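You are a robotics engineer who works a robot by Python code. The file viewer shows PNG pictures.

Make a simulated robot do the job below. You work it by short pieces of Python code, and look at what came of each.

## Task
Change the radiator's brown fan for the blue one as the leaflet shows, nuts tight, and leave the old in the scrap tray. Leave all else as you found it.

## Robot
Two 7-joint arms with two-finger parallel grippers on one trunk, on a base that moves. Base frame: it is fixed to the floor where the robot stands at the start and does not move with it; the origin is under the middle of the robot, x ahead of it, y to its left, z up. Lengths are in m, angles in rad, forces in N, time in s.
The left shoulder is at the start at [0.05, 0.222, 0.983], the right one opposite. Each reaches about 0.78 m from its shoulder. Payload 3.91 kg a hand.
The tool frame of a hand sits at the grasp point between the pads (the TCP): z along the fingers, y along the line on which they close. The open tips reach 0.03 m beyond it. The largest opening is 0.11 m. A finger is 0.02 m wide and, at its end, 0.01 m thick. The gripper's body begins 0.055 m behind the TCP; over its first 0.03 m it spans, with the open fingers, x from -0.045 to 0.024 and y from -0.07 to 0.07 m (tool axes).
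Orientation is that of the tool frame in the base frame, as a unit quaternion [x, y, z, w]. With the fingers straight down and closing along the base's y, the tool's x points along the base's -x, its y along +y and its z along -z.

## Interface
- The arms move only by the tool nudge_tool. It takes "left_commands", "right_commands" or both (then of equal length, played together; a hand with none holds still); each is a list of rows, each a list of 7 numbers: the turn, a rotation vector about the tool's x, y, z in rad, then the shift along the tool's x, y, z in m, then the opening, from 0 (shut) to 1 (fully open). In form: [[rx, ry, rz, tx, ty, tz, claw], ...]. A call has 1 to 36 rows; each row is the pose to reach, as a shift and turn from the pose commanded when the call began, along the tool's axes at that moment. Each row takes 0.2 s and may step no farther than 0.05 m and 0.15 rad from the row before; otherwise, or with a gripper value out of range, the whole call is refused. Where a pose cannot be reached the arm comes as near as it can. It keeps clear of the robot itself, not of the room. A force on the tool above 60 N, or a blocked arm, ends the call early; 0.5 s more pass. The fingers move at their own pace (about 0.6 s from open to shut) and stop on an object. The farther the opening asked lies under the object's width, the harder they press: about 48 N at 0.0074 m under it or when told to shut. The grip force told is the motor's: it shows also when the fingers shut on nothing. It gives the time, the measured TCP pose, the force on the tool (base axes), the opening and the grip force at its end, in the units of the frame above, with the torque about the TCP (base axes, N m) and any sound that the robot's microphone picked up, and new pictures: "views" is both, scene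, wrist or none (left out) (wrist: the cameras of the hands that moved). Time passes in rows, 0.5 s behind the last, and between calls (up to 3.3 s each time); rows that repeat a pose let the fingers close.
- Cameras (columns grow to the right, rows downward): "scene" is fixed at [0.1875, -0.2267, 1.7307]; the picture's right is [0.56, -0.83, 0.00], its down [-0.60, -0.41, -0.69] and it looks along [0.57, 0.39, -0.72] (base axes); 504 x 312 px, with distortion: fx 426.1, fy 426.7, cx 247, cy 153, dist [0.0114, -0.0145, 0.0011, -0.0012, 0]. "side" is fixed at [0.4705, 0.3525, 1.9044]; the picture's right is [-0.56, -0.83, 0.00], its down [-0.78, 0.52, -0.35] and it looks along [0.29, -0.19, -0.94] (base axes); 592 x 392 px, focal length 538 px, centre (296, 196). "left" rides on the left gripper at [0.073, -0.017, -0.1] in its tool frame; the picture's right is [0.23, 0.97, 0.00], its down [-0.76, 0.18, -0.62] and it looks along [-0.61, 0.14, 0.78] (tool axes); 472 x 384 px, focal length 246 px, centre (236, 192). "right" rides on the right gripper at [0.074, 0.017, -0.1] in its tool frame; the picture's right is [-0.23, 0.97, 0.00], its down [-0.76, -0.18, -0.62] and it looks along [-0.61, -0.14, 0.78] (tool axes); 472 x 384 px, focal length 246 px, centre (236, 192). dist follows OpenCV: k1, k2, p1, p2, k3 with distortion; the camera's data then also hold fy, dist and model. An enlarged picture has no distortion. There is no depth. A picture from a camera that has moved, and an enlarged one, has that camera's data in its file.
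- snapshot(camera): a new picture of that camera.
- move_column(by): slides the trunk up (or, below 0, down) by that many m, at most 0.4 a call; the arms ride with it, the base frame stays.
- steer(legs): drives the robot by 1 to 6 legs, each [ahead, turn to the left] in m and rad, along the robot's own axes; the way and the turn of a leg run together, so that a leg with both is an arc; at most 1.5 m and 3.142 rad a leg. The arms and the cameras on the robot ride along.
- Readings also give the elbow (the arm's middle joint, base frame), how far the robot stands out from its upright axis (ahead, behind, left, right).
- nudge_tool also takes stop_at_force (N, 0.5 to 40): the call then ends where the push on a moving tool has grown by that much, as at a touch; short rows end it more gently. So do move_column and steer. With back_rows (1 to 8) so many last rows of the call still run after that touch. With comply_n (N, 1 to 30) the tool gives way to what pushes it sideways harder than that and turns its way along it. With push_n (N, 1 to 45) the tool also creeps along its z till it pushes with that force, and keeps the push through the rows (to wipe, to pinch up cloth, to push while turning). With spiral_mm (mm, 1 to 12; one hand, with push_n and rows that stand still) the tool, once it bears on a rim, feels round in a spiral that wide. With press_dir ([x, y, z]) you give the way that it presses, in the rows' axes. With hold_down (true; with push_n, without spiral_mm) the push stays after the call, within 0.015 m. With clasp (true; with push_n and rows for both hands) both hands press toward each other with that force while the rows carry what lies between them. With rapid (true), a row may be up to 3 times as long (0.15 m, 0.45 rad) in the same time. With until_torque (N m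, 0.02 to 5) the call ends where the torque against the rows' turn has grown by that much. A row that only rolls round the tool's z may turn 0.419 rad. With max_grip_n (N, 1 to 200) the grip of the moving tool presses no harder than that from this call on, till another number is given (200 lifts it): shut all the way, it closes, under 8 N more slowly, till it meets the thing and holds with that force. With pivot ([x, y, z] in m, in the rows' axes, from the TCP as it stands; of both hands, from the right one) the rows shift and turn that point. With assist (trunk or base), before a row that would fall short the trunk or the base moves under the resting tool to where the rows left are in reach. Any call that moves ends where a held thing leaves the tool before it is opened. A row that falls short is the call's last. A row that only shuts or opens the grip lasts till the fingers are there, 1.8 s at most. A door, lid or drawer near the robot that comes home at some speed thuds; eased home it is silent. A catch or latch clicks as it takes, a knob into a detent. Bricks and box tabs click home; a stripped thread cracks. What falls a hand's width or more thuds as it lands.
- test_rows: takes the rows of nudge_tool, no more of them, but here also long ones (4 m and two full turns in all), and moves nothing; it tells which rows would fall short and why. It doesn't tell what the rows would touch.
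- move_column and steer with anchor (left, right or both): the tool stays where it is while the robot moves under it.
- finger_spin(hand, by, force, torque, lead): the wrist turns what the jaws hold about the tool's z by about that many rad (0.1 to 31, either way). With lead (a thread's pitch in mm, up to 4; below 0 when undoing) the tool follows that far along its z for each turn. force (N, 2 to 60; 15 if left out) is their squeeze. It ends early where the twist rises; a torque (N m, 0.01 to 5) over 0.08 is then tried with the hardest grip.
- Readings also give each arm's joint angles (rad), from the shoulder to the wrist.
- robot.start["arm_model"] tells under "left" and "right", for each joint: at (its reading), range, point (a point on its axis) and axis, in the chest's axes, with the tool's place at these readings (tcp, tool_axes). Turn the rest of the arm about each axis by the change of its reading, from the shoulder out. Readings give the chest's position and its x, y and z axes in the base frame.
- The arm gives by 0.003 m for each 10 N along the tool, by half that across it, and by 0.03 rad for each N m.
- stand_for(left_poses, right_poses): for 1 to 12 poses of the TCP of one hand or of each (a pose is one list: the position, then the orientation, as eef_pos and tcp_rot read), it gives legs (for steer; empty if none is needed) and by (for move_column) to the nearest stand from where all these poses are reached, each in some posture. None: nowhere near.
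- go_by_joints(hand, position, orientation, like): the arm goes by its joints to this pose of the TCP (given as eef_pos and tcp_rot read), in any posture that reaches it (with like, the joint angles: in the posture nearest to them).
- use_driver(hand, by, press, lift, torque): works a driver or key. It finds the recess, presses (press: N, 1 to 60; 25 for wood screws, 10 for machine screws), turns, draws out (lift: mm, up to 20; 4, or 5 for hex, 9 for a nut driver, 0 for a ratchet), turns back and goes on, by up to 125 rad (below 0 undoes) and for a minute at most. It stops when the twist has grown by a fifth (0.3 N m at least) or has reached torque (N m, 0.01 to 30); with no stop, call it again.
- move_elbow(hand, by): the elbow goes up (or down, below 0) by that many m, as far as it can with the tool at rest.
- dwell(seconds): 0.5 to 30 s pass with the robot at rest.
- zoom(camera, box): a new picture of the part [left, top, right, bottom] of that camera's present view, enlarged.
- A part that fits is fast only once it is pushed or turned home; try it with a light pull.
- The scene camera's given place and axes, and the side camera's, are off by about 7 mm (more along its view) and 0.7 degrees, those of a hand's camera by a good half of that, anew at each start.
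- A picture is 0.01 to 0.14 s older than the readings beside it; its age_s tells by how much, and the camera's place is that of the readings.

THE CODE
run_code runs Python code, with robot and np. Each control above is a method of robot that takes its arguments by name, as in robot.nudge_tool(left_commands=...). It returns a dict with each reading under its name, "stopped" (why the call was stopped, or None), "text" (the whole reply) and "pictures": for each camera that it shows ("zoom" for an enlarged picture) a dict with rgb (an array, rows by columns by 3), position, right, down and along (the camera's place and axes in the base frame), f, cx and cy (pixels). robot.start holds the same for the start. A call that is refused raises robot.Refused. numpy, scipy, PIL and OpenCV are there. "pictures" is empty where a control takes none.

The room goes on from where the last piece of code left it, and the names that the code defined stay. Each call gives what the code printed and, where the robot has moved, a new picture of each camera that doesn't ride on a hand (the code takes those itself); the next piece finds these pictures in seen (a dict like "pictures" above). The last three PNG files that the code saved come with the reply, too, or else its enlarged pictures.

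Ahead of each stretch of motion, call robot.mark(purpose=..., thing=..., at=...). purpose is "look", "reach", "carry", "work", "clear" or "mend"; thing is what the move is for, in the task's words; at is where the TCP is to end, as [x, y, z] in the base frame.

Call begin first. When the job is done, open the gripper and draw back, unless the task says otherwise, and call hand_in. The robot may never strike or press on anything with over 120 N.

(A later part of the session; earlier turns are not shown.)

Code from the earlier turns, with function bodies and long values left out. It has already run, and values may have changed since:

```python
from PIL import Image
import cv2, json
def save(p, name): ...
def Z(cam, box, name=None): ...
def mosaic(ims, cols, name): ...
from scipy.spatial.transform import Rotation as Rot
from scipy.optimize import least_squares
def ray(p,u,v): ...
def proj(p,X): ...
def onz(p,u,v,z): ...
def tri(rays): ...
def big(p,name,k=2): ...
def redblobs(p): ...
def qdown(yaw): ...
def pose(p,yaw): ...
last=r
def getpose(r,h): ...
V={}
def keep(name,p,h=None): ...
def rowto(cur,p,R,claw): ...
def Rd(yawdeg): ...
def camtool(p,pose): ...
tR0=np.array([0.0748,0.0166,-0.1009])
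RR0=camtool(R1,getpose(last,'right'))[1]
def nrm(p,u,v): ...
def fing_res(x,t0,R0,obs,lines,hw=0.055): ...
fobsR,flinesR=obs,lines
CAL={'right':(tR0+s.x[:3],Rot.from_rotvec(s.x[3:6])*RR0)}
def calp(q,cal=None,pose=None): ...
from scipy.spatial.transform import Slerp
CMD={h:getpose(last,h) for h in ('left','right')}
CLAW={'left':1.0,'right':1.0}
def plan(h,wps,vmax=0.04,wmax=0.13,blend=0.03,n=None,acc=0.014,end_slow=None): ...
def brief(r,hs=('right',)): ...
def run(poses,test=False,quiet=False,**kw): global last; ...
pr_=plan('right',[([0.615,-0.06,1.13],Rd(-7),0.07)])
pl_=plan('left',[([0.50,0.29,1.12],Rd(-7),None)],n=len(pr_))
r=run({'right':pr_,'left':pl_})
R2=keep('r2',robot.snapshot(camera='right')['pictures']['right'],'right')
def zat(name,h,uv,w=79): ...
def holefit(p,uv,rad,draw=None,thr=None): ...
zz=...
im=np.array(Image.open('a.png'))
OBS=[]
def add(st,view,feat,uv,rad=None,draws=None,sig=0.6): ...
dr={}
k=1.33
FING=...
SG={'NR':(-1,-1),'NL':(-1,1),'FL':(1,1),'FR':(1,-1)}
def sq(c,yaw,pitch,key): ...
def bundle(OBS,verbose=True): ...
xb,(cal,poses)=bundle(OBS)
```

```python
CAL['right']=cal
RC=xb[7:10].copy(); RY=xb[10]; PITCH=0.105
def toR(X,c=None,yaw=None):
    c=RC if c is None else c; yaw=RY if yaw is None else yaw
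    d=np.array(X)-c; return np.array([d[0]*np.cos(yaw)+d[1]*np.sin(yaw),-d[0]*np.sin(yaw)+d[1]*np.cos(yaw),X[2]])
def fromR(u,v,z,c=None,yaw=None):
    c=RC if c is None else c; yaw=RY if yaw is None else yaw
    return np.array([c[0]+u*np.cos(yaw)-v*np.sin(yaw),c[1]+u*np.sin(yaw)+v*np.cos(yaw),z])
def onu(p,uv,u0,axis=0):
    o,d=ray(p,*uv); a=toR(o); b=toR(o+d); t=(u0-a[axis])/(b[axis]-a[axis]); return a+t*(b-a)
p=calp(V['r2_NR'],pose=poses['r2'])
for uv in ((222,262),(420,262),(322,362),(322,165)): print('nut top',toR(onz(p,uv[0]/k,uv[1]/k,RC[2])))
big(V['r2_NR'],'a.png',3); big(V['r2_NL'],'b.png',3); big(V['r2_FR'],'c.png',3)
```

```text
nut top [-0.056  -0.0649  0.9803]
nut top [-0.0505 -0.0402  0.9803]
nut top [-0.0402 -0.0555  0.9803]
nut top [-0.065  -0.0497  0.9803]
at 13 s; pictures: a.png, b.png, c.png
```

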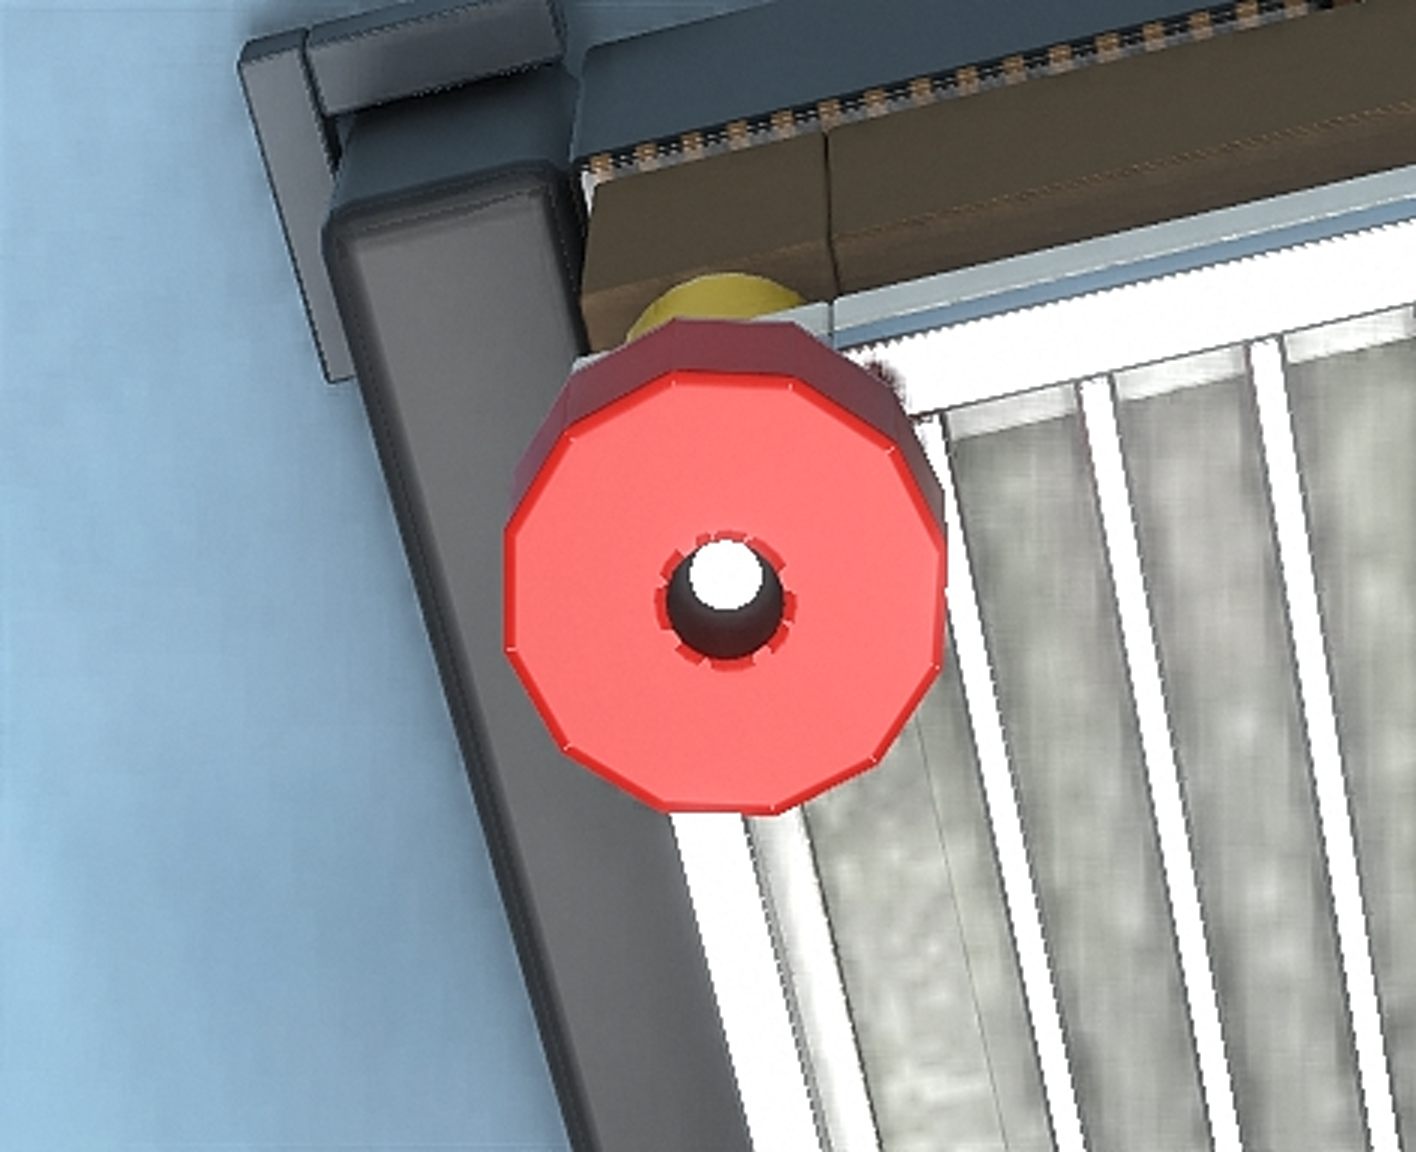

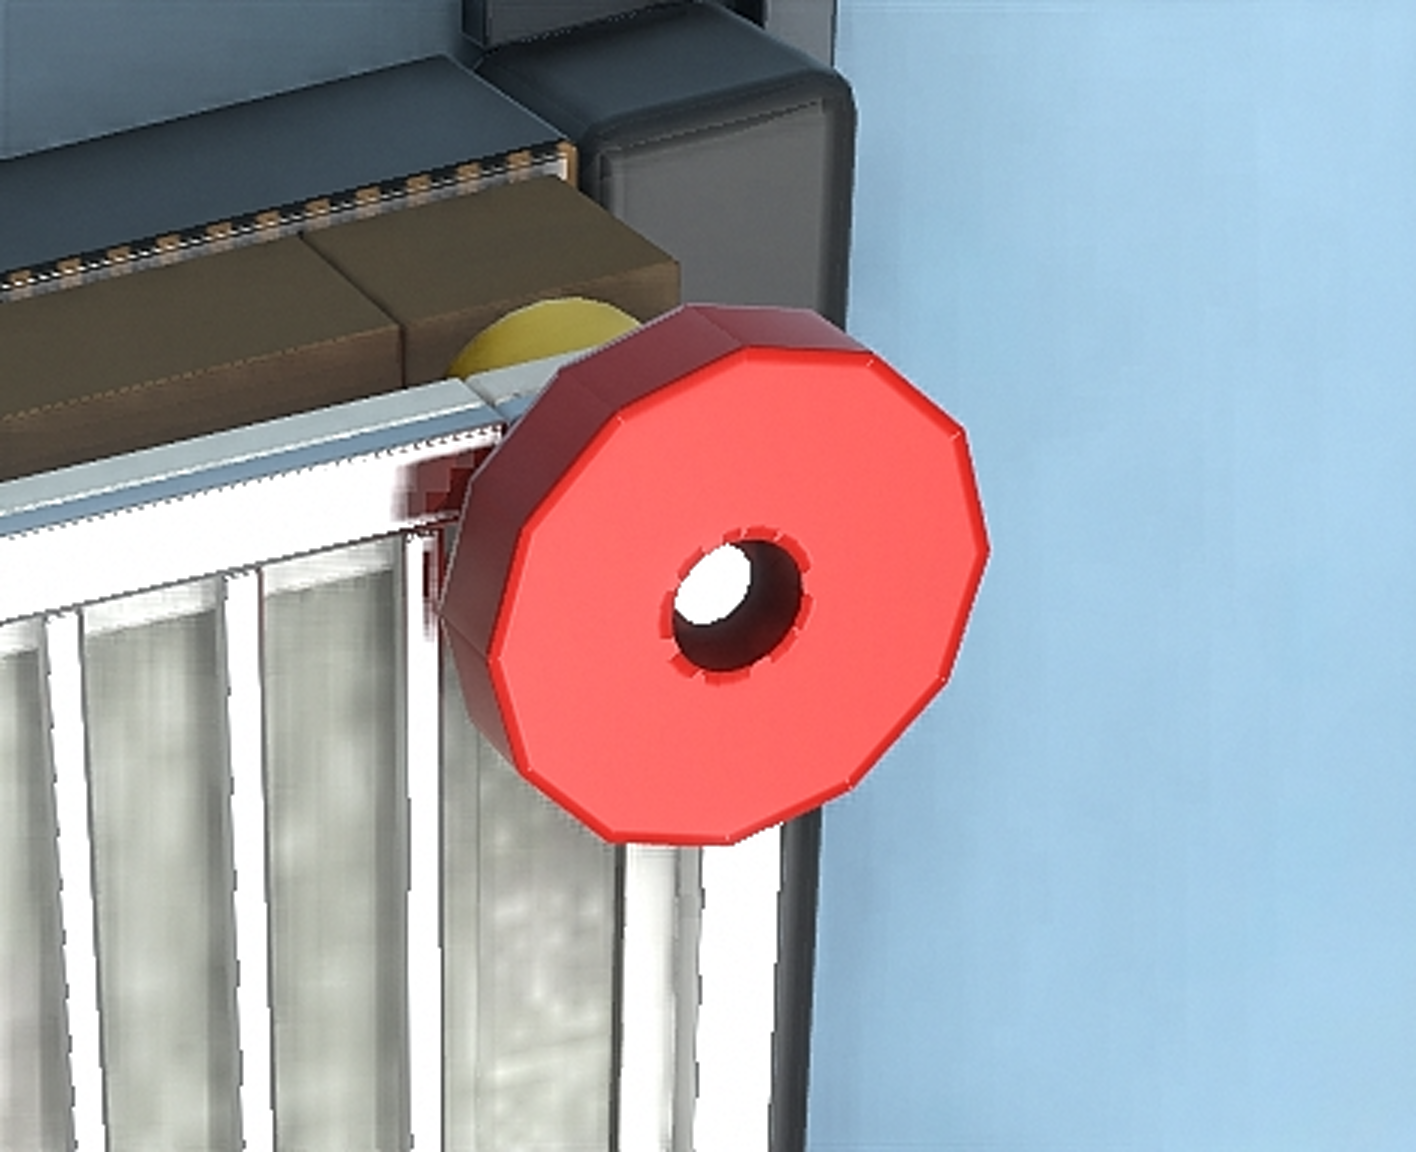

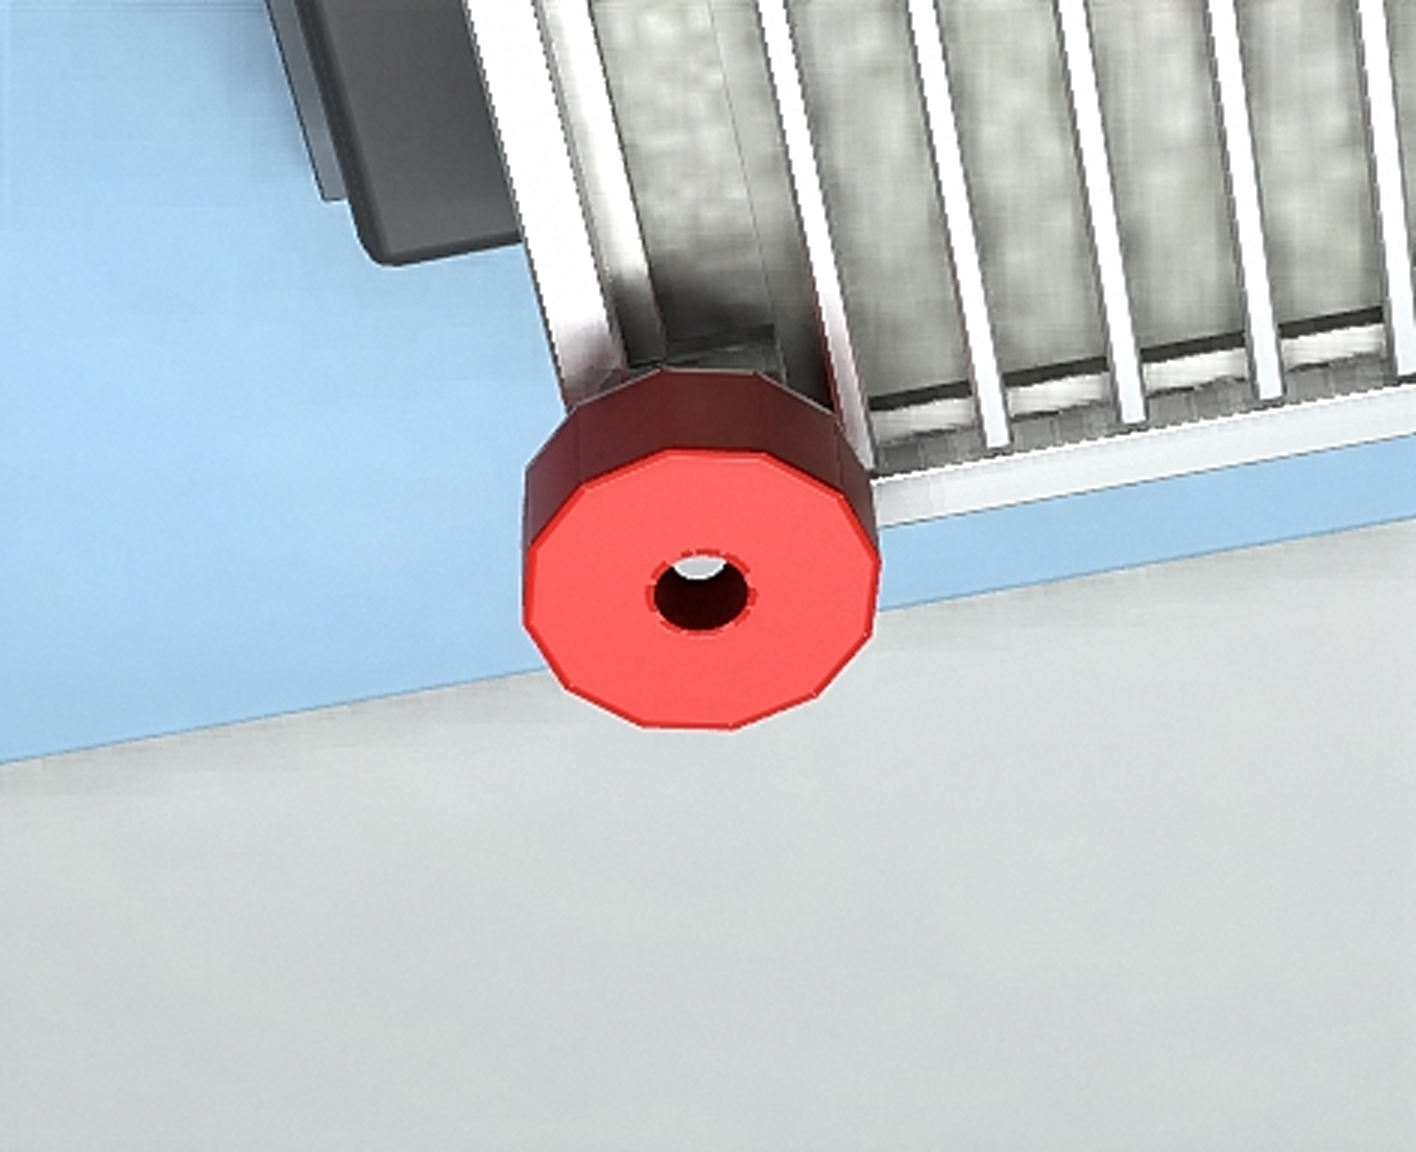

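```python
def below(p,uvtop,ztop,uvbot):
    X=onz(p,*uvtop,ztop); o,d=ray(p,*uvbot); t=((X-o)[:2]@d[:2])/(d[:2]@d[:2]); Y=o+t*d; return Y[2],np.linalg.norm((Y-X)[:2])
pF=calp(V['r2_FR'],pose=poses['r2']);pL=calp(V['r2_NL'],pose=poses['r2']);pN=calp(V['r2_NR'],pose=poses['r2'])
t3=lambda a:(a[0]/3,a[1]/3)
print('nut bottom',below(pF,t3((768,449)),RC[2],t3((755,368))),below(pL,t3((742,346)),RC[2],t3((690,305))),below(pN,t3((795,373)),RC[2],t3((793,322))))
print('stud top',below(pN,t3((726,600)),RC[2],t3((726,575))),below(pL,t3((738,605)),RC[2],t3((712,583))))
for n,uv in (('stud dia',((690,575),(762,575))),('hole',((666,600),(785,600)))): print(n,np.linalg.norm(onz(pN,*t3(uv[0]),0.975)-onz(pN,*t3(uv[1]),0.975)))
for n,uv in (('grille top',(1200,270)),('grille bot',(1200,240)),('filter top',(1200,238)),('filter bot',(1200,215)),('fan top',(1200,152)),('fan bot',(1200,40))): print(n,onu(pN,t3(uv),-0.06))
for n,uv in (('fan top corner',(680,262)),('fan bot corner',(558,175))): print(n,onu(pL,t3(uv),-0.06),onu(pL,t3(uv),0.06,1))
for n,uv in (('filter top',(490,405)),('filter bot',(460,379)),('grille top',(503,425))): print(n,onu(pL,t3(uv),-0.06),onu(pL,t3(uv),0.0435,1))
for n,p,uv in (('NR',pN,(795,373)),('NL',pL,(742,346)),('FR',pF,(768,449))):
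    X=toR(onz(p,*t3(uv),RC[2]))[:2]-np.array(SG[n])*PITCH/2; print(n,np.linalg.norm(X),np.degrees(np.arctan2(X[1],X[0]))%30)
```

```text
nut bottom (np.float64(0.9703809882049572), np.float64(0.0003373156835291592)) (np.float64(0.9715923285226811), np.float64(0.00010199503675189873)) (np.float64(0.9712839786691727), np.float64(0.000102267451737279))
stud top (np.float64(0.9762971109147722), np.float64(4.363103932908656e-05)) (np.float64(0.9760160386349748), np.float64(2.682955672049248e-05))
stud dia 0.004165975425657426
hole 0.006910120309909666
grille top [-0.06   -0.023   0.9649]
grille bot [-0.06   -0.0226  0.9595]
filter top [-0.06   -0.0226  0.9591]
filter bot [-0.06   -0.0222  0.9547]
fan top [-0.06   -0.0213  0.9422]
fan bot [-0.06   -0.0195  0.9176]
fan top corner [-0.06    0.061   0.9427] [-0.0609  0.06    0.9457]
fan bot corner [-0.06    0.061   0.9183] [-0.0609  0.06    0.9216]
filter top [-0.06    0.0449  0.9611] [-0.0616  0.0435  0.9663]
filter bot [-0.06    0.0449  0.9552] [-0.0615  0.0435  0.9604]
grille top [-0.06    0.0445  0.9652] [-0.0611  0.0435  0.9688]
NR 0.013338704587721325 0.837660360010716
NL 0.013284530010972687 0.6258858826691949
FR 0.013222407266129244 29.61392888852521
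at 13 s; pictures: none, as the robot has not moved
```

```python
def stud(key,z): return fromR(SG[key][0]*PITCH/2,SG[key][1]*PITCH/2,z)
YN=np.degrees(RY)-45
pr_=plan('right',[(stud('NR',1.05),Rd(YN),0.042),(stud('NR',1.022),Rd(YN),0.042)])
print(len(pr_),run({'right':pr_},test=True))
r=run({'right':pr_})
R3=keep('r3',robot.snapshot(camera='right')['pictures']['right'],'right'); big(R3,'a.png',2)
def zon(name,h,X,w=79):
    full=dict(V['r2'] if h=='right' else V['lfull']); full['hand']=h; full['pose']=getpose(last,h)
    return zat(name,h,proj(calp(full),X),w)
zz=[zon('r3_NR','right',stud('NR',RC[2]),100),zon('r3_FR','right',stud('FR',RC[2])),zon('r3_NL','right',stud('NL',RC[2]))]
mosaic([z['rgb'] for z in zz],3,'b.png')
for z,kk in zip(zz,('NR','FR','NL')): print(proj(calp(z),stud(kk,RC[2])))
```

```text
10 every row is in reach
right t 15.5 pos [ 0.6313 -0.066   1.0216] err mm [-0.4  0.8 -0.4] rot [0.    0.    0.001] F [0.8, 0.0, 0.1] M [0.0, 0.0, 0.02] w 0.042 gf 0.1 j7 -1.056
    ["right joints allow a turn about the tool's z of: [4.363, -1.92]", 'stops so far: 1']
[237.8746 192.9923]
[235.3199 191.2543]
[ 237.5957 -331.4767]
at 16 s; pictures: scene, side, a.png, b.png
```

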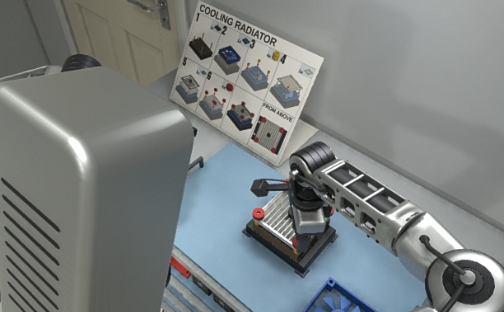

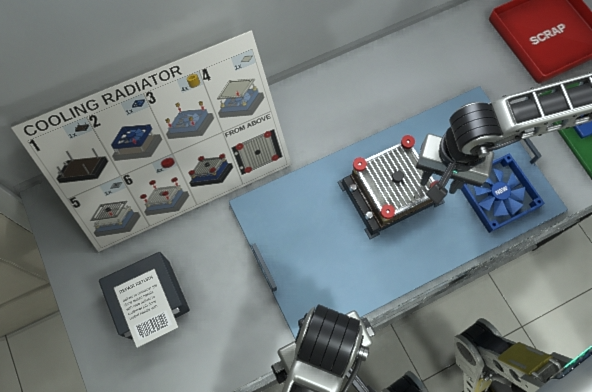

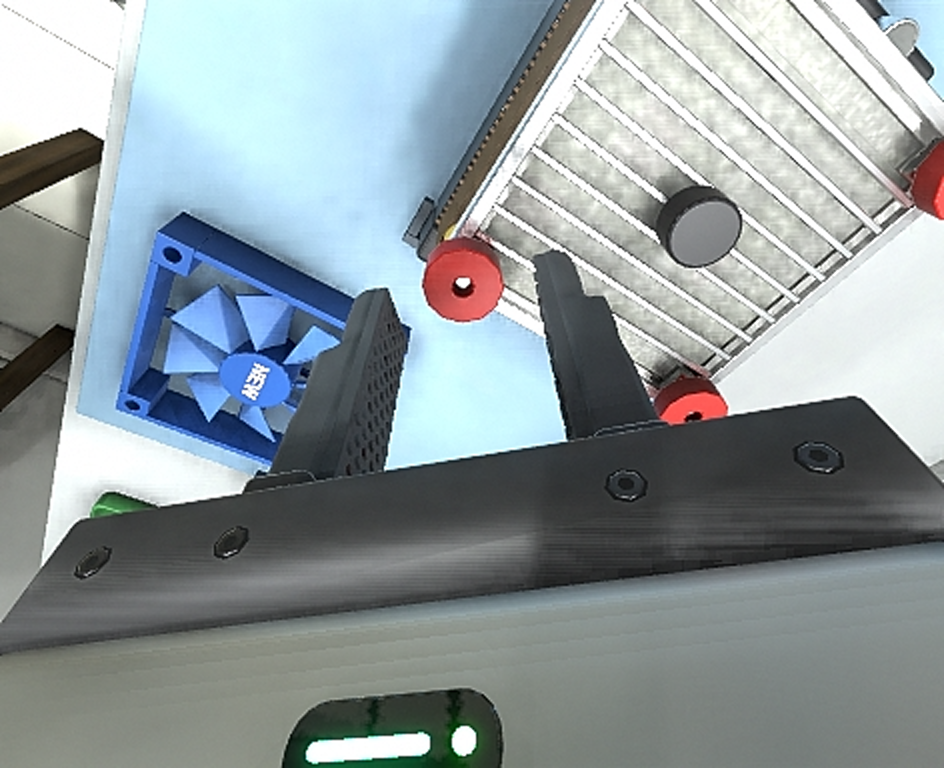

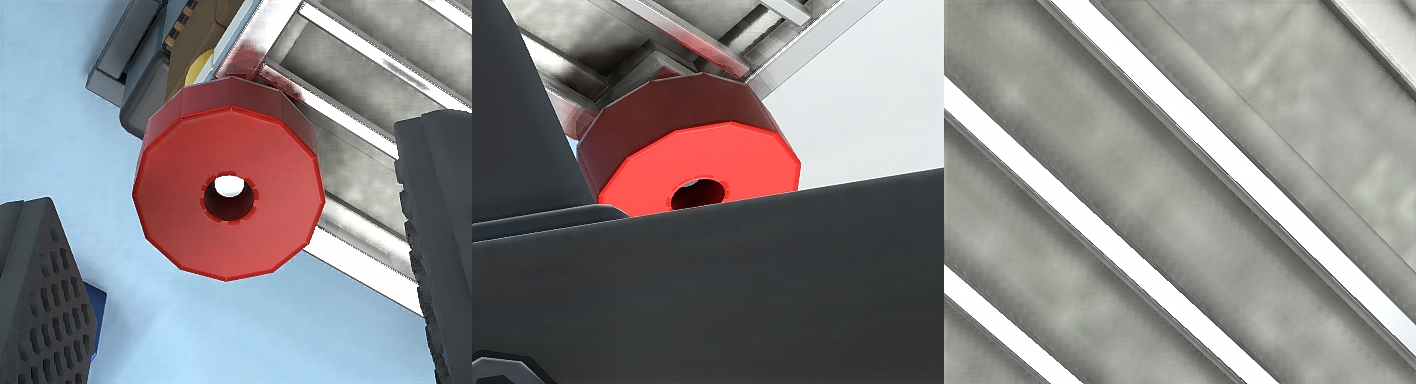

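```python
dr={}
add('r3','r3_NR','nNR',(229,198),25,dr)
add('r3','r3_FR','nFR',(698-472+0.5,195.5),sig=1.5)
z1=zat('r3_f1','right',(86,128)); z2=zat('r3_f2','right',(66,202))
for nm,f in (('r3_f1','fNL'),('r3_f2','fNR')):
    print(proj(calp(V[nm]),sq(xb[11:14],xb[14],0.105,f[1:])))
add('r3','r3_f1','fNL',(236,193),22,dr);add('r3','r3_f2','fNR',(236,195),18,dr)
mosaic(list(dr.values()),3,'a.png')
xb,(cal,poses)=bundle(OBS)
```

```text
r3_NR nNR [228.403  197.2524] [50.  56.3]
[244.9281 186.611 ]
[244.1405 195.6055]
r3_f1 fNL [240.2163 189.0738] [42.6 62.7]
r3_f2 fNR [240.7733 196.5536] [27.2 48.3]
cam [-0.0048  0.0007  0.0017 -0.001  -0.0042 -0.0062  0.0096] [0.0002 0.0003 0.0003 0.0015 0.0015 0.0018 0.0001]
rad [ 0.6896 -0.0217  0.9808] -7.034689021265285 [0.0006 0.0004 0.0008 0.0021]
fan [ 0.567  -0.198   0.9148] -7.0874355358292735 [0.0005 0.0006 0.0009 0.0021]
pitch 0.10499743183530662 0.00029566363786929454
res [-0.  -0.2  0.2 -0.2  0.1  0.2 -0.   0.2 -0.2 -0.1 -0.1 -0.1 -0.3 -0.2 -0.  -0.1  0.   0.5  0.2 -0.1  0.1  0.2 -0.1 -0.1  0.1 -0.4  0.3 -0.2 -0.2
  0.2 -0.1 -0.1  0.   0.3]
r1 [ 0.     -0.0001 -0.0001 -0.0005 -0.      0.0005]
r2 [-0.0004 -0.0003 -0.0001  0.0003 -0.0002 -0.0006]
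r3 [ 0.0004  0.0004  0.0002 -0.0006  0.0003 -0.    ]
at 16 s; pictures: a.png
```

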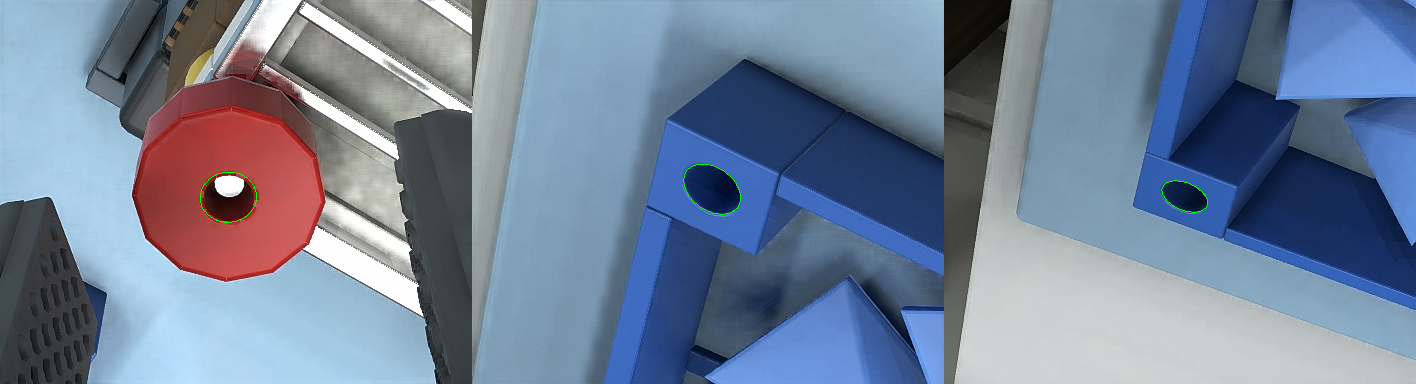

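```python
CAL['right']=cal; RC=xb[7:10].copy(); RY=xb[10]; FC=xb[11:14].copy(); FY=xb[14]
CMD['right']=poses['r3']
YN=np.degrees(RY)-45
ZN=RC[2]-0.0085+0.03
pr_=plan('right',[(stud('NR',ZN),Rd(YN),0.034)],acc=0.006)
pr_+= [(stud('NR',ZN),Rd(YN),0.0)]
r=run({'right':pr_})
robot.mark(purpose='work',thing='near right nut',at=list(stud('NR',ZN)))
r=run({'right':[(stud('NR',ZN),Rd(YN+d),0.0) for d in (1.2,2.4)]})
a=zon('r4','right',stud('NR',RC[2]),120); big(a,'a.png',2)
```

```text
right t 17.2 pos [ 0.631  -0.0688  1.0019] err mm [-0.1 -1.4 -0.4] rot [-0.001 -0.002  0.001] F [0.1, -0.8, -1.0] M [0.02, 0.03, 0.01] w 0.0244 gf 48.3 j7 -1.052
    ["right joints allow a turn about the tool's z of: [4.363, -1.92]", 'stops so far: 1']
right t 17.9 pos [ 0.6311 -0.0687  1.0019] err mm [ 0.  -1.3 -0.4] rot [-0.002  0.001 -0.007] F [0.0, 0.8, 0.0] M [-0.02, 0.06, -0.11] w 0.0244 gf 47.6 j7 -1.086
    ["right joints allow a turn about the tool's z of: [4.363, -1.92]", 'stops so far: 1']
at 18 s; pictures: scene, side, a.png
```

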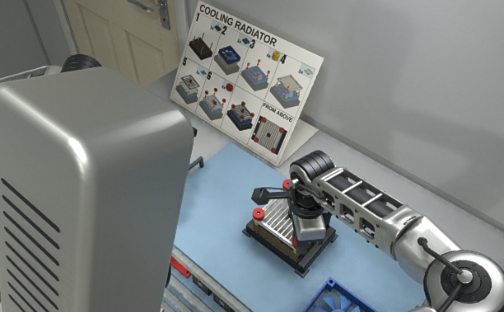

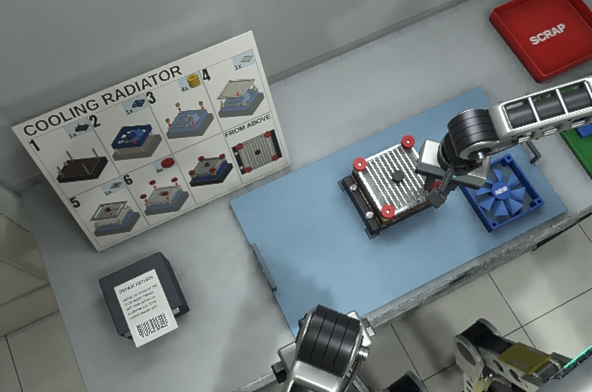

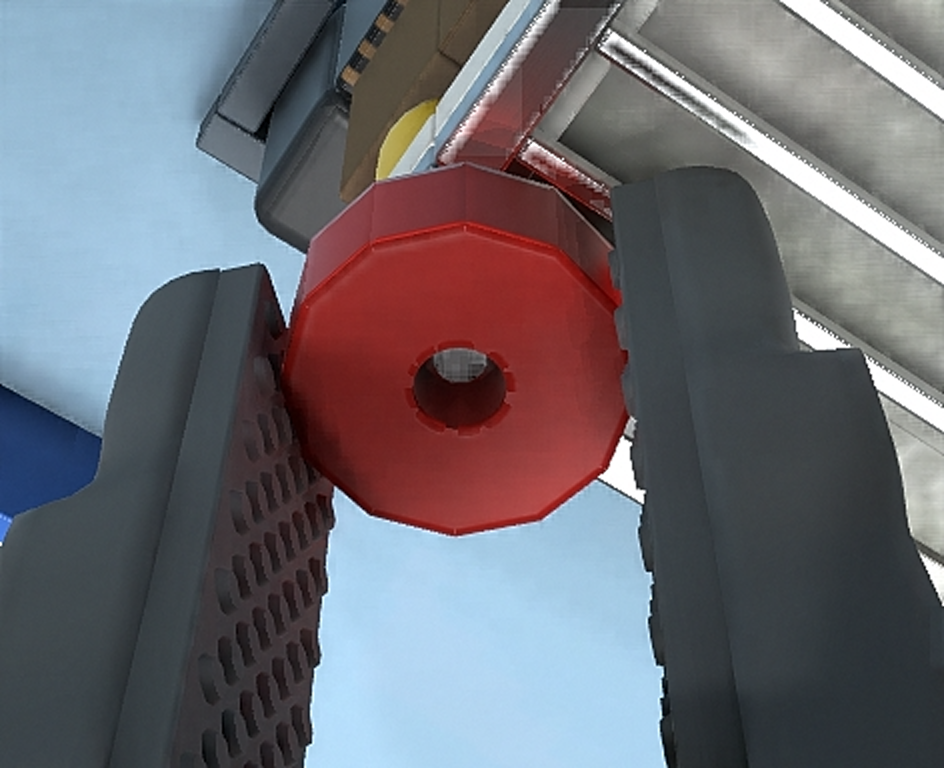

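```python
def spin(h,**kw):
    global last
    r=robot.finger_spin(hand=h,**kw); last=r
    old=CMD[h]; CMD[h]=getpose(r,h); CLAW[h]=r[h+'_gripper_width']/0.11
    print('moved mm',np.round((CMD[h][0]-old[0])*1000,1),'yaw',round(yawof(CMD[h][1]),1)); brief(r,(h,)); return r
def yawof(Rm): 
    x=-Rm.apply([1,0,0]); return np.degrees(np.arctan2(x[1],x[0]))
r=spin('right',by=-6.28,force=20,lead=-0.8)
a=zon('r5','right',stud('NR',RC[2]),120); big(a,'a.png',2)
print(r['text'])
```

```text
moved mm [-2.1  0.1  1.4] yaw -49.4
right t 47.4 pos [ 0.629  -0.0673  1.0037] err mm [0. 0. 0.] rot [0. 0. 0.] F [-0.6, 0.6, 0.0] M [-0.01, -0.03, -0.03] w 0.039 gf 0.2 j7 -1.037
    ['stops so far: 1', 'fingers rolled: -6.283', 'strokes: 4', 'right_mean force: [0.05, 0.03, 0.24]']
t: 47.4
left_eef_pos: [0.4997, 0.2872, 1.1192]
left_tcp_rot: [0.058, 0.998, -0.002, 0.0]
left_force: [0.0, 0.6, -0.1]
left_mean force: [-0.04, 0.09, -0.17]
left_moment: [0.01, -0.01, -0.02]
left_gripper_width: 0.1099
left_gripper_force: 0.0
left_joint angles: [2.135, 1.292, -1.628, 2.196, -1.147, 1.864, -2.295]
left_elbow: [0.3299, 0.5018, 1.2168]
right_eef_pos: [0.629, -0.0673, 1.0037]
right_tcp_rot: [0.418, 0.908, 0.001, 0.002]
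right_force: [-0.6, 0.6, 0.0]
right_mean force: [0.05, 0.03, 0.24]
right_moment: [-0.01, -0.03, -0.03]
right_gripper_width: 0.039
right_gripper_force: 0.2
right_joint angles: [1.724, 0.449, -1.667, 1.7, -1.442, 1.522, -1.037]
right_elbow: [0.5156, -0.3311, 1.2066]
trunk travel left (down, up): [-0.406, 0.076]
robot x, y, heading: [0.1939, -0.0021, -0.005]
stands out: [0.494, 0.293, 0.566, 0.392]
chest position: [0.1919, -0.0002, 1.1636]
chest axes: [[1.0, 0.0, 0.0], [0.0, 1.0, 0.0], [0.0, 0.0, 1.0]]
stops so far: 1
fingers rolled: -6.283
strokes: 4
at 47 s; pictures: scene, side, a.png
```

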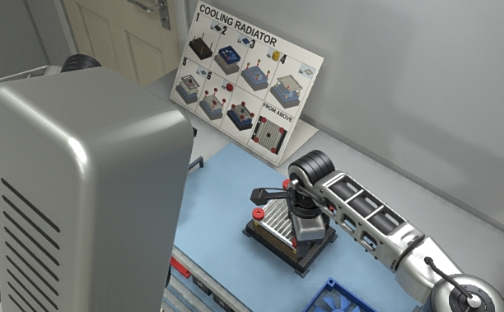

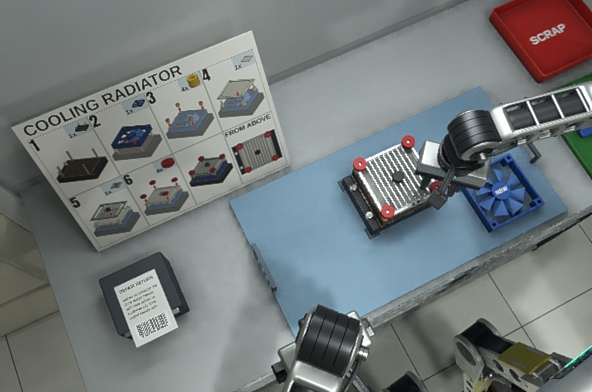

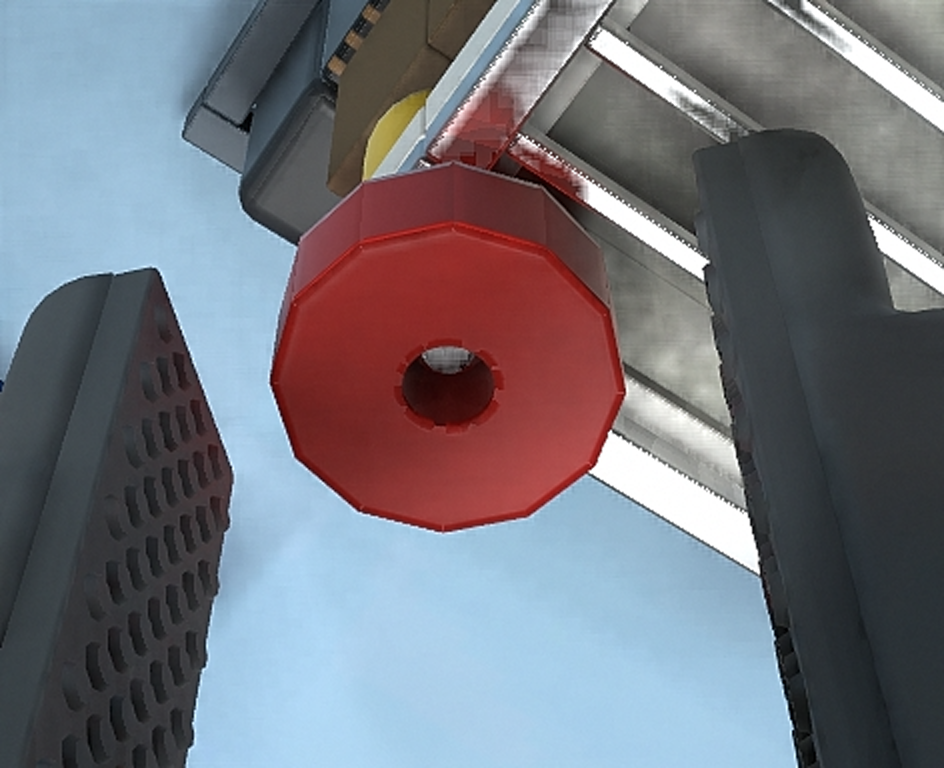

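```python
import time
def nutfit(view,guess,rad=24):
    p=V[view]; d=p['rgb'].copy(); uv,ax=holefit(p,guess,rad,d); return uv,ax,d
for nm,g in (('r4',(230,194)),('r5',(224,192.5))):
    uv,ax,d=nutfit(nm,g); p=calp(V[nm]); 
    X=onz(p,*uv,RC[2]+(0 if nm=='r4' else 0.0008)); p0,R0=V[nm]['pose']; print(nm,uv,ax,'in tool',R0.inv().apply(X-p0))
crop=lambda nm,c: cv2.resize(V[nm]['rgb'][c[1]-40:c[1]+40,c[0]-40:c[0]+40],None,fx=8,fy=8,interpolation=cv2.INTER_CUBIC)
mosaic([crop('r4',(230,194)),crop('r5',(224,192))],2,'a.png')
```

```text
r4 [229.5033 194.4312] (40.82533264160156, 47.5528450012207) in tool [ 0.0011 -0.0002  0.0211]
r5 [223.7718 193.4132] (40.16667938232422, 47.114505767822266) in tool [-0.0007 -0.0003  0.0221]
at 47 s; pictures: a.png
```

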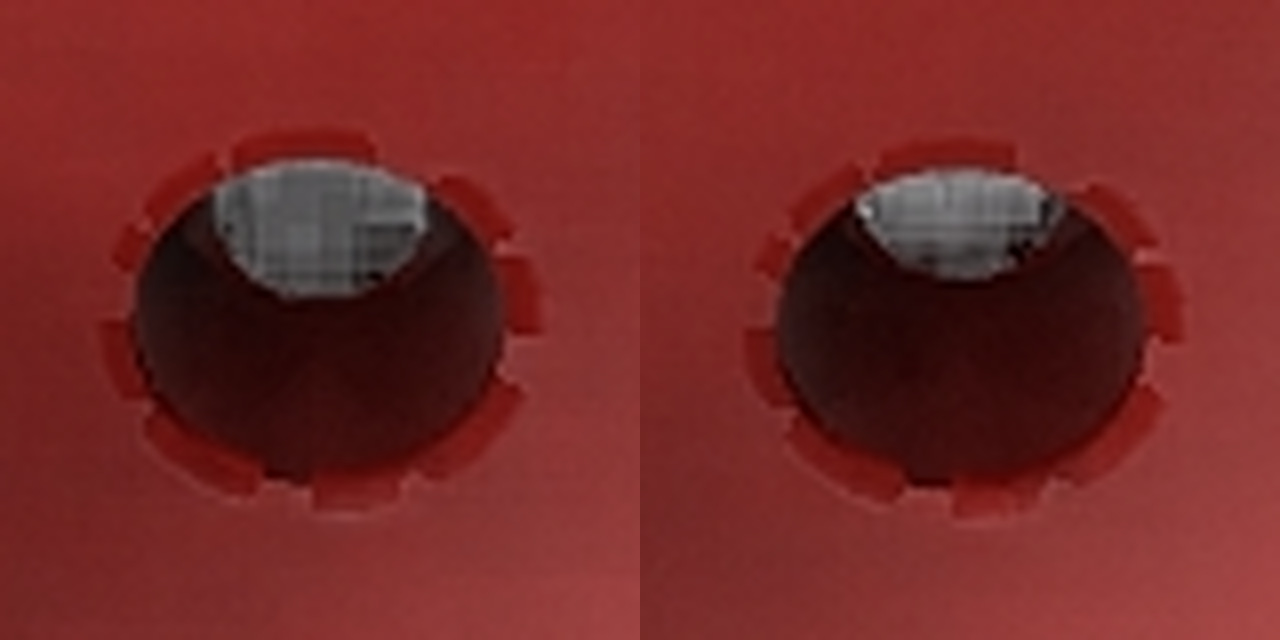

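```python
t0=time.time()
r=spin('right',by=-31,force=20,lead=-0.8)
print(time.time()-t0)
a=zon('r6','right',stud('NR',RC[2]+0.004),120); big(a,'a.png',2)
```

```text
moved mm [ 0.5 -1.2  1.8] yaw 40.2
right t 115.3 pos [ 0.6295 -0.0685  1.0055] err mm [0. 0. 0.] rot [0. 0. 0.] F [0.3, -0.3, 0.2] M [-0.01, 0.0, -0.05] w 0.039 gf 0.1 j7 -2.602
    ['stops so far: 1', 'fingers rolled: -17.279', 'strokes: 7', 'right_mean force: [0.23, -0.04, -0.21]']
80.90521097183228
at 115 s; pictures: scene, side, a.png
```

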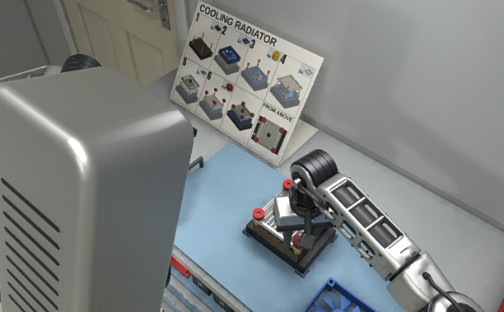

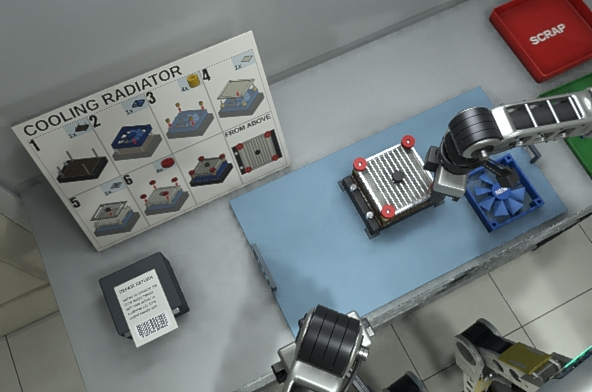

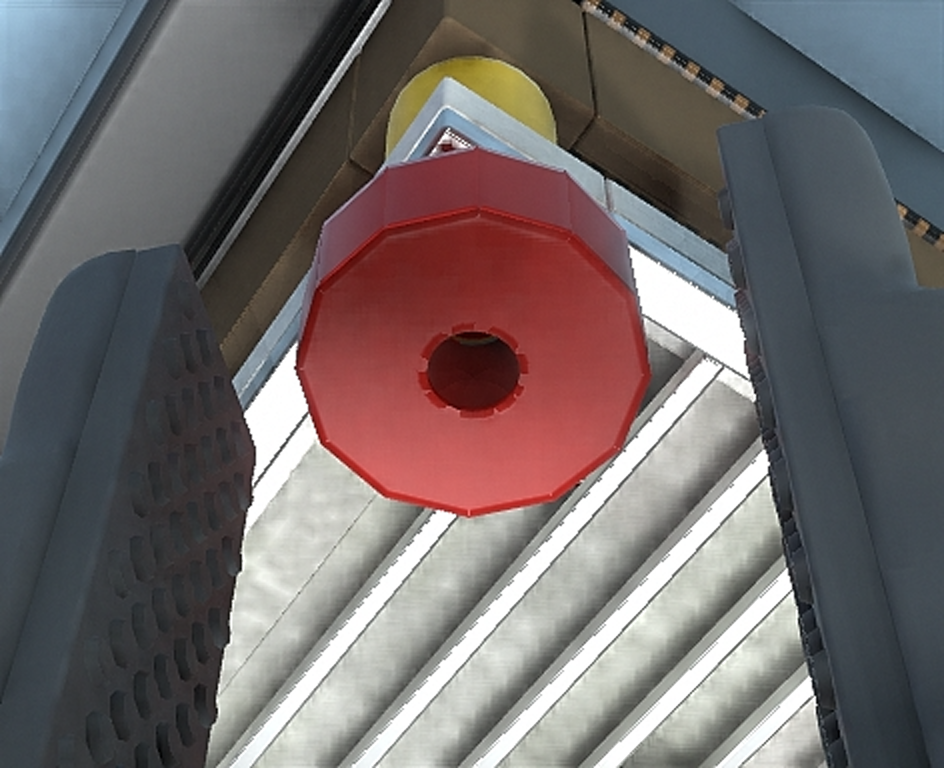

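```python
r=spin('right',by=-31,force=20,lead=-0.8)
a=zon('r7','right',stud('NR',RC[2]+0.006),120); big(a,'a.png',2)
print(r['stopped'])
```

```text
moved mm [0.6 1.5 4.4] yaw 40.5
right t 131.4 pos [ 0.6301 -0.067   1.0099] err mm [0. 0. 0.] rot [0. 0. 0.] F [-0.7, 0.0, 0.8] M [-0.05, 0.0, -0.02] w 0.0249 gf 18.4 j7 -2.606
    ['stops so far: 1', 'fingers rolled: -3.142', 'strokes: 2', 'stopped: it has come off its thread and is still held']
it has come off its thread and is still held
at 131 s; pictures: scene, side, a.png
```

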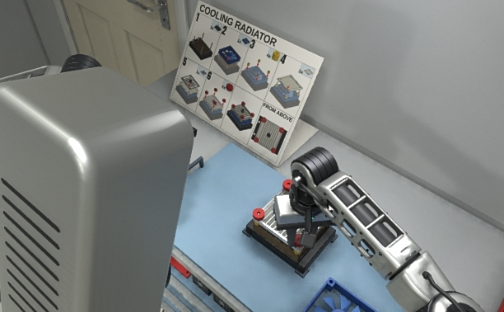

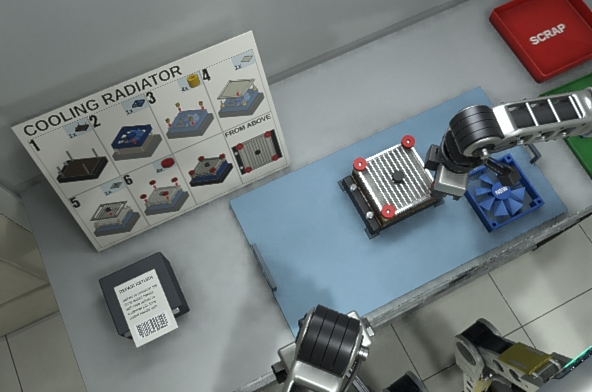

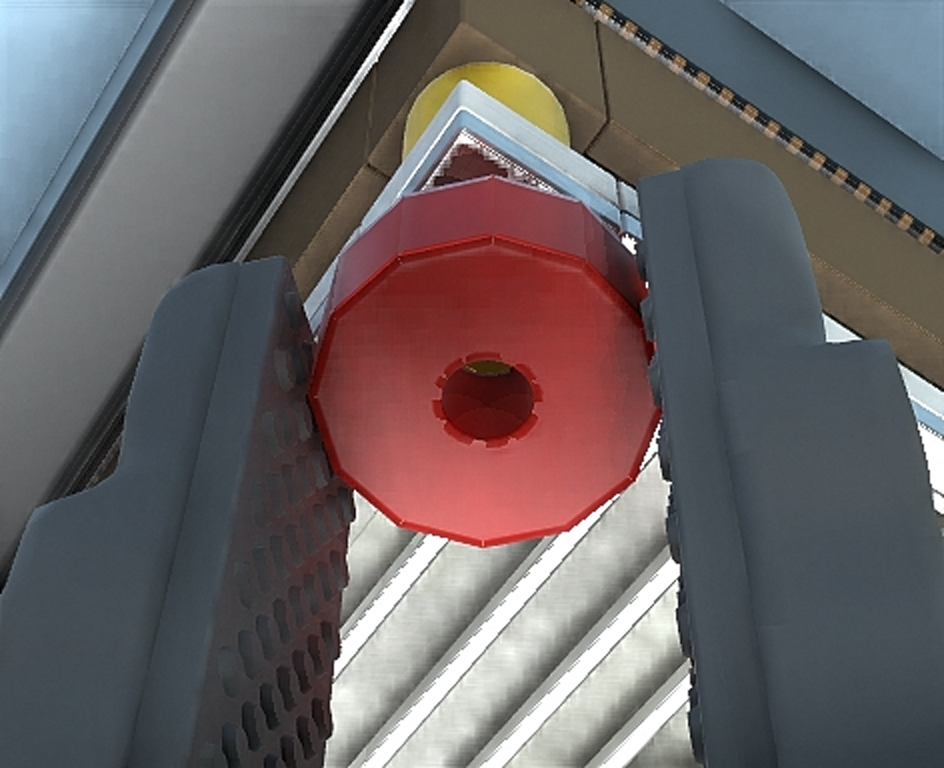

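```python
p=calp(V['r3_f1'],pose=poses['r3']); print('mat z',below(p,(195,122),FC[2],(273,60)))
ZM=FC[2]-0.025
NS={'NR':(-0.125,-0.075),'FR':(-0.125,-0.030),'FL':(-0.125,0.015),'NL':(-0.125,0.060)}
Y0=np.degrees(RY)
c=CMD['right'][0]; tgt=fromR(*NS['NR'],ZM+0.0313)
robot.mark(purpose='carry',thing='near right nut',at=list(tgt))
CLAW['right']=0.0
pr_=plan('right',[([c[0],c[1],1.045],None,0.0),([tgt[0],tgt[1],1.03],Rd(Y0),0.0),(tgt+[0,0,0.006],Rd(Y0),0.0)],end_slow=0.008)
print(len(pr_),run({'right':pr_},test=True))
r=run({'right':pr_},max_grip_n=20)
r=run({'right':[(tgt+[0,0,d],Rd(Y0),0.0) for d in (0.004,0.002,0.001,0,-0.001,-0.002,-0.003)]},stop_at_force=3)
a=zon('r8','right',tgt-[0,0,0.021],160); big(a,'a.png',2)
```

```text
mat z (np.float64(0.889877920808225), np.float64(0.0001419454849133339))
14 every row is in reach
right t 134.6 pos [ 0.5564 -0.082   0.9284] err mm [ 0.  -1.2  1.3] rot [ 0.002 -0.     0.003] F [0.9, 0.0, -0.3] M [-0.01, 0.0, -0.03] w 0.0249 gf 17.8 j7 -1.569
    ["right joints allow a turn about the tool's z of: [4.712, -1.396]", 'stops so far: 1']
right t 135.8 pos [ 0.5554 -0.084   0.9259] err mm [0. 0. 0.] rot [0. 0. 0.] F [0.5, 0.4, 0.4] M [0.03, 0.01, -0.03] w 0.0249 gf 18.0 j7 -1.569
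    ["right joints allow a turn about the tool's z of: [4.712, -1.396]", 'stops so far: 1', "stopped in row 4 (right hand): the force on the tool changed by as much as was asked; the commanded pose now lies on the row's line, as far along as the tool got"]
at 136 s; pictures: scene, side, a.png
```

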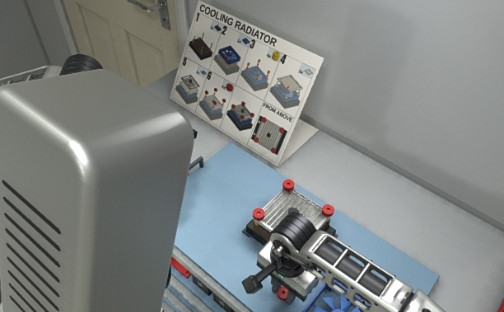

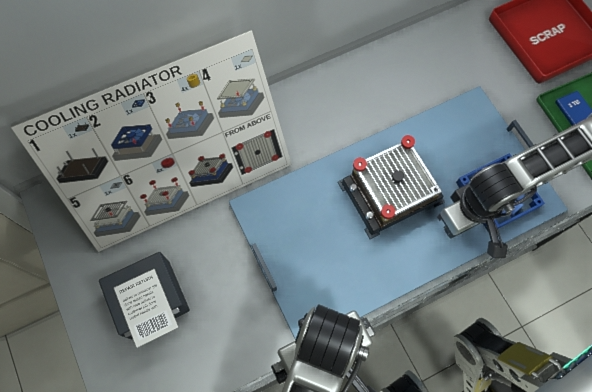

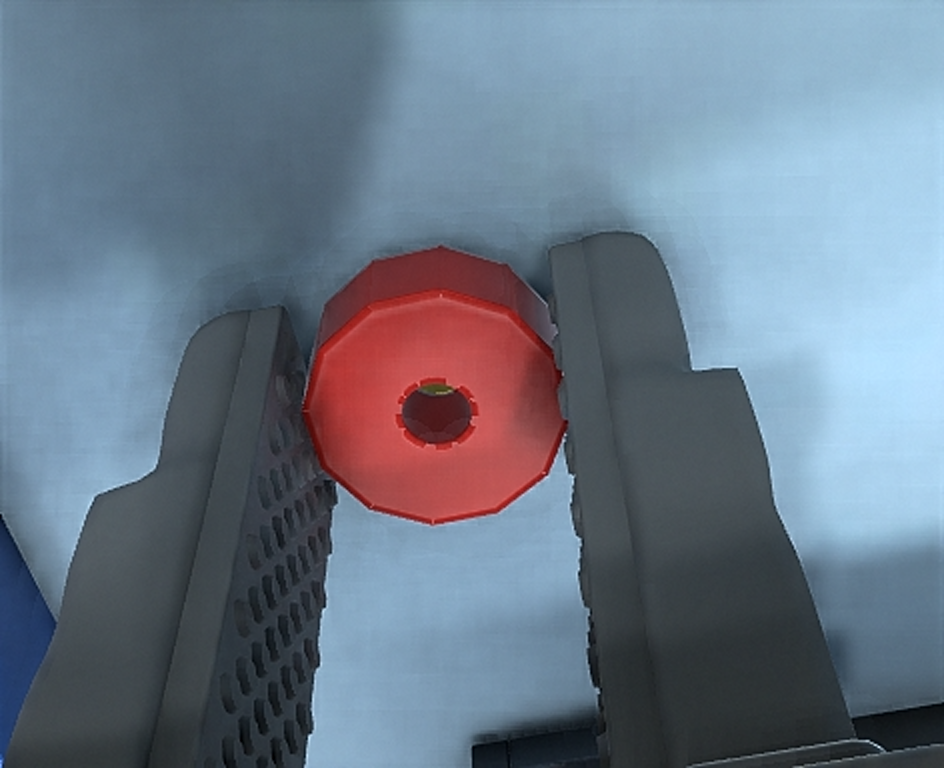

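```python
robot.mark(purpose='clear',thing='near right nut',at=list(CMD['right'][0]))
r=run({'right':[(CMD['right'][0],CMD['right'][1],0.036/0.11)]})
b=keep('r9',Z('right',[round(236-V['r8']['cx']/V['r8']['f']*245.7),round(192-V['r8']['cy']/V['r8']['f']*245.7),round(236-V['r8']['cx']/V['r8']['f']*245.7)+160,round(192-V['r8']['cy']/V['r8']['f']*245.7)+130]),'right')
print(b['cx'],b['cy'],V['r8']['cx'],V['r8']['cy'])
for nm in ('r8','r9'):
    uv,ax,d=nutfit(nm,(218,206),18); print(uv,ax)
Lf=keep('lfull',robot.snapshot(camera='left')['pictures']['left'],'left')
c=Z('scene',[255,268,339,312])
mosaic([b['rgb'],Lf['rgb'],c['rgb']],3,'a.png')
```

```text
right t 136.3 pos [ 0.556  -0.0836  0.9251] err mm [ 0.6  0.4 -0.8] rot [0. 0. 0.] F [1.1, -0.7, -0.2] M [-0.02, 0.0, -0.01] w 0.0363 gf 0.1 j7 -1.573
    ["right joints allow a turn about the tool's z of: [4.712, -1.396]", 'stops so far: 1', 'right_mean force: [-0.12, 0.08, -0.22]']
227.2 304.1 227.2 304.1
[218.5707 206.5925] (32.5164680480957, 38.41371154785156)
[221.6036 203.9506] (32.56837844848633, 38.53144836425781)
at 136 s; pictures: scene, side, a.png
```

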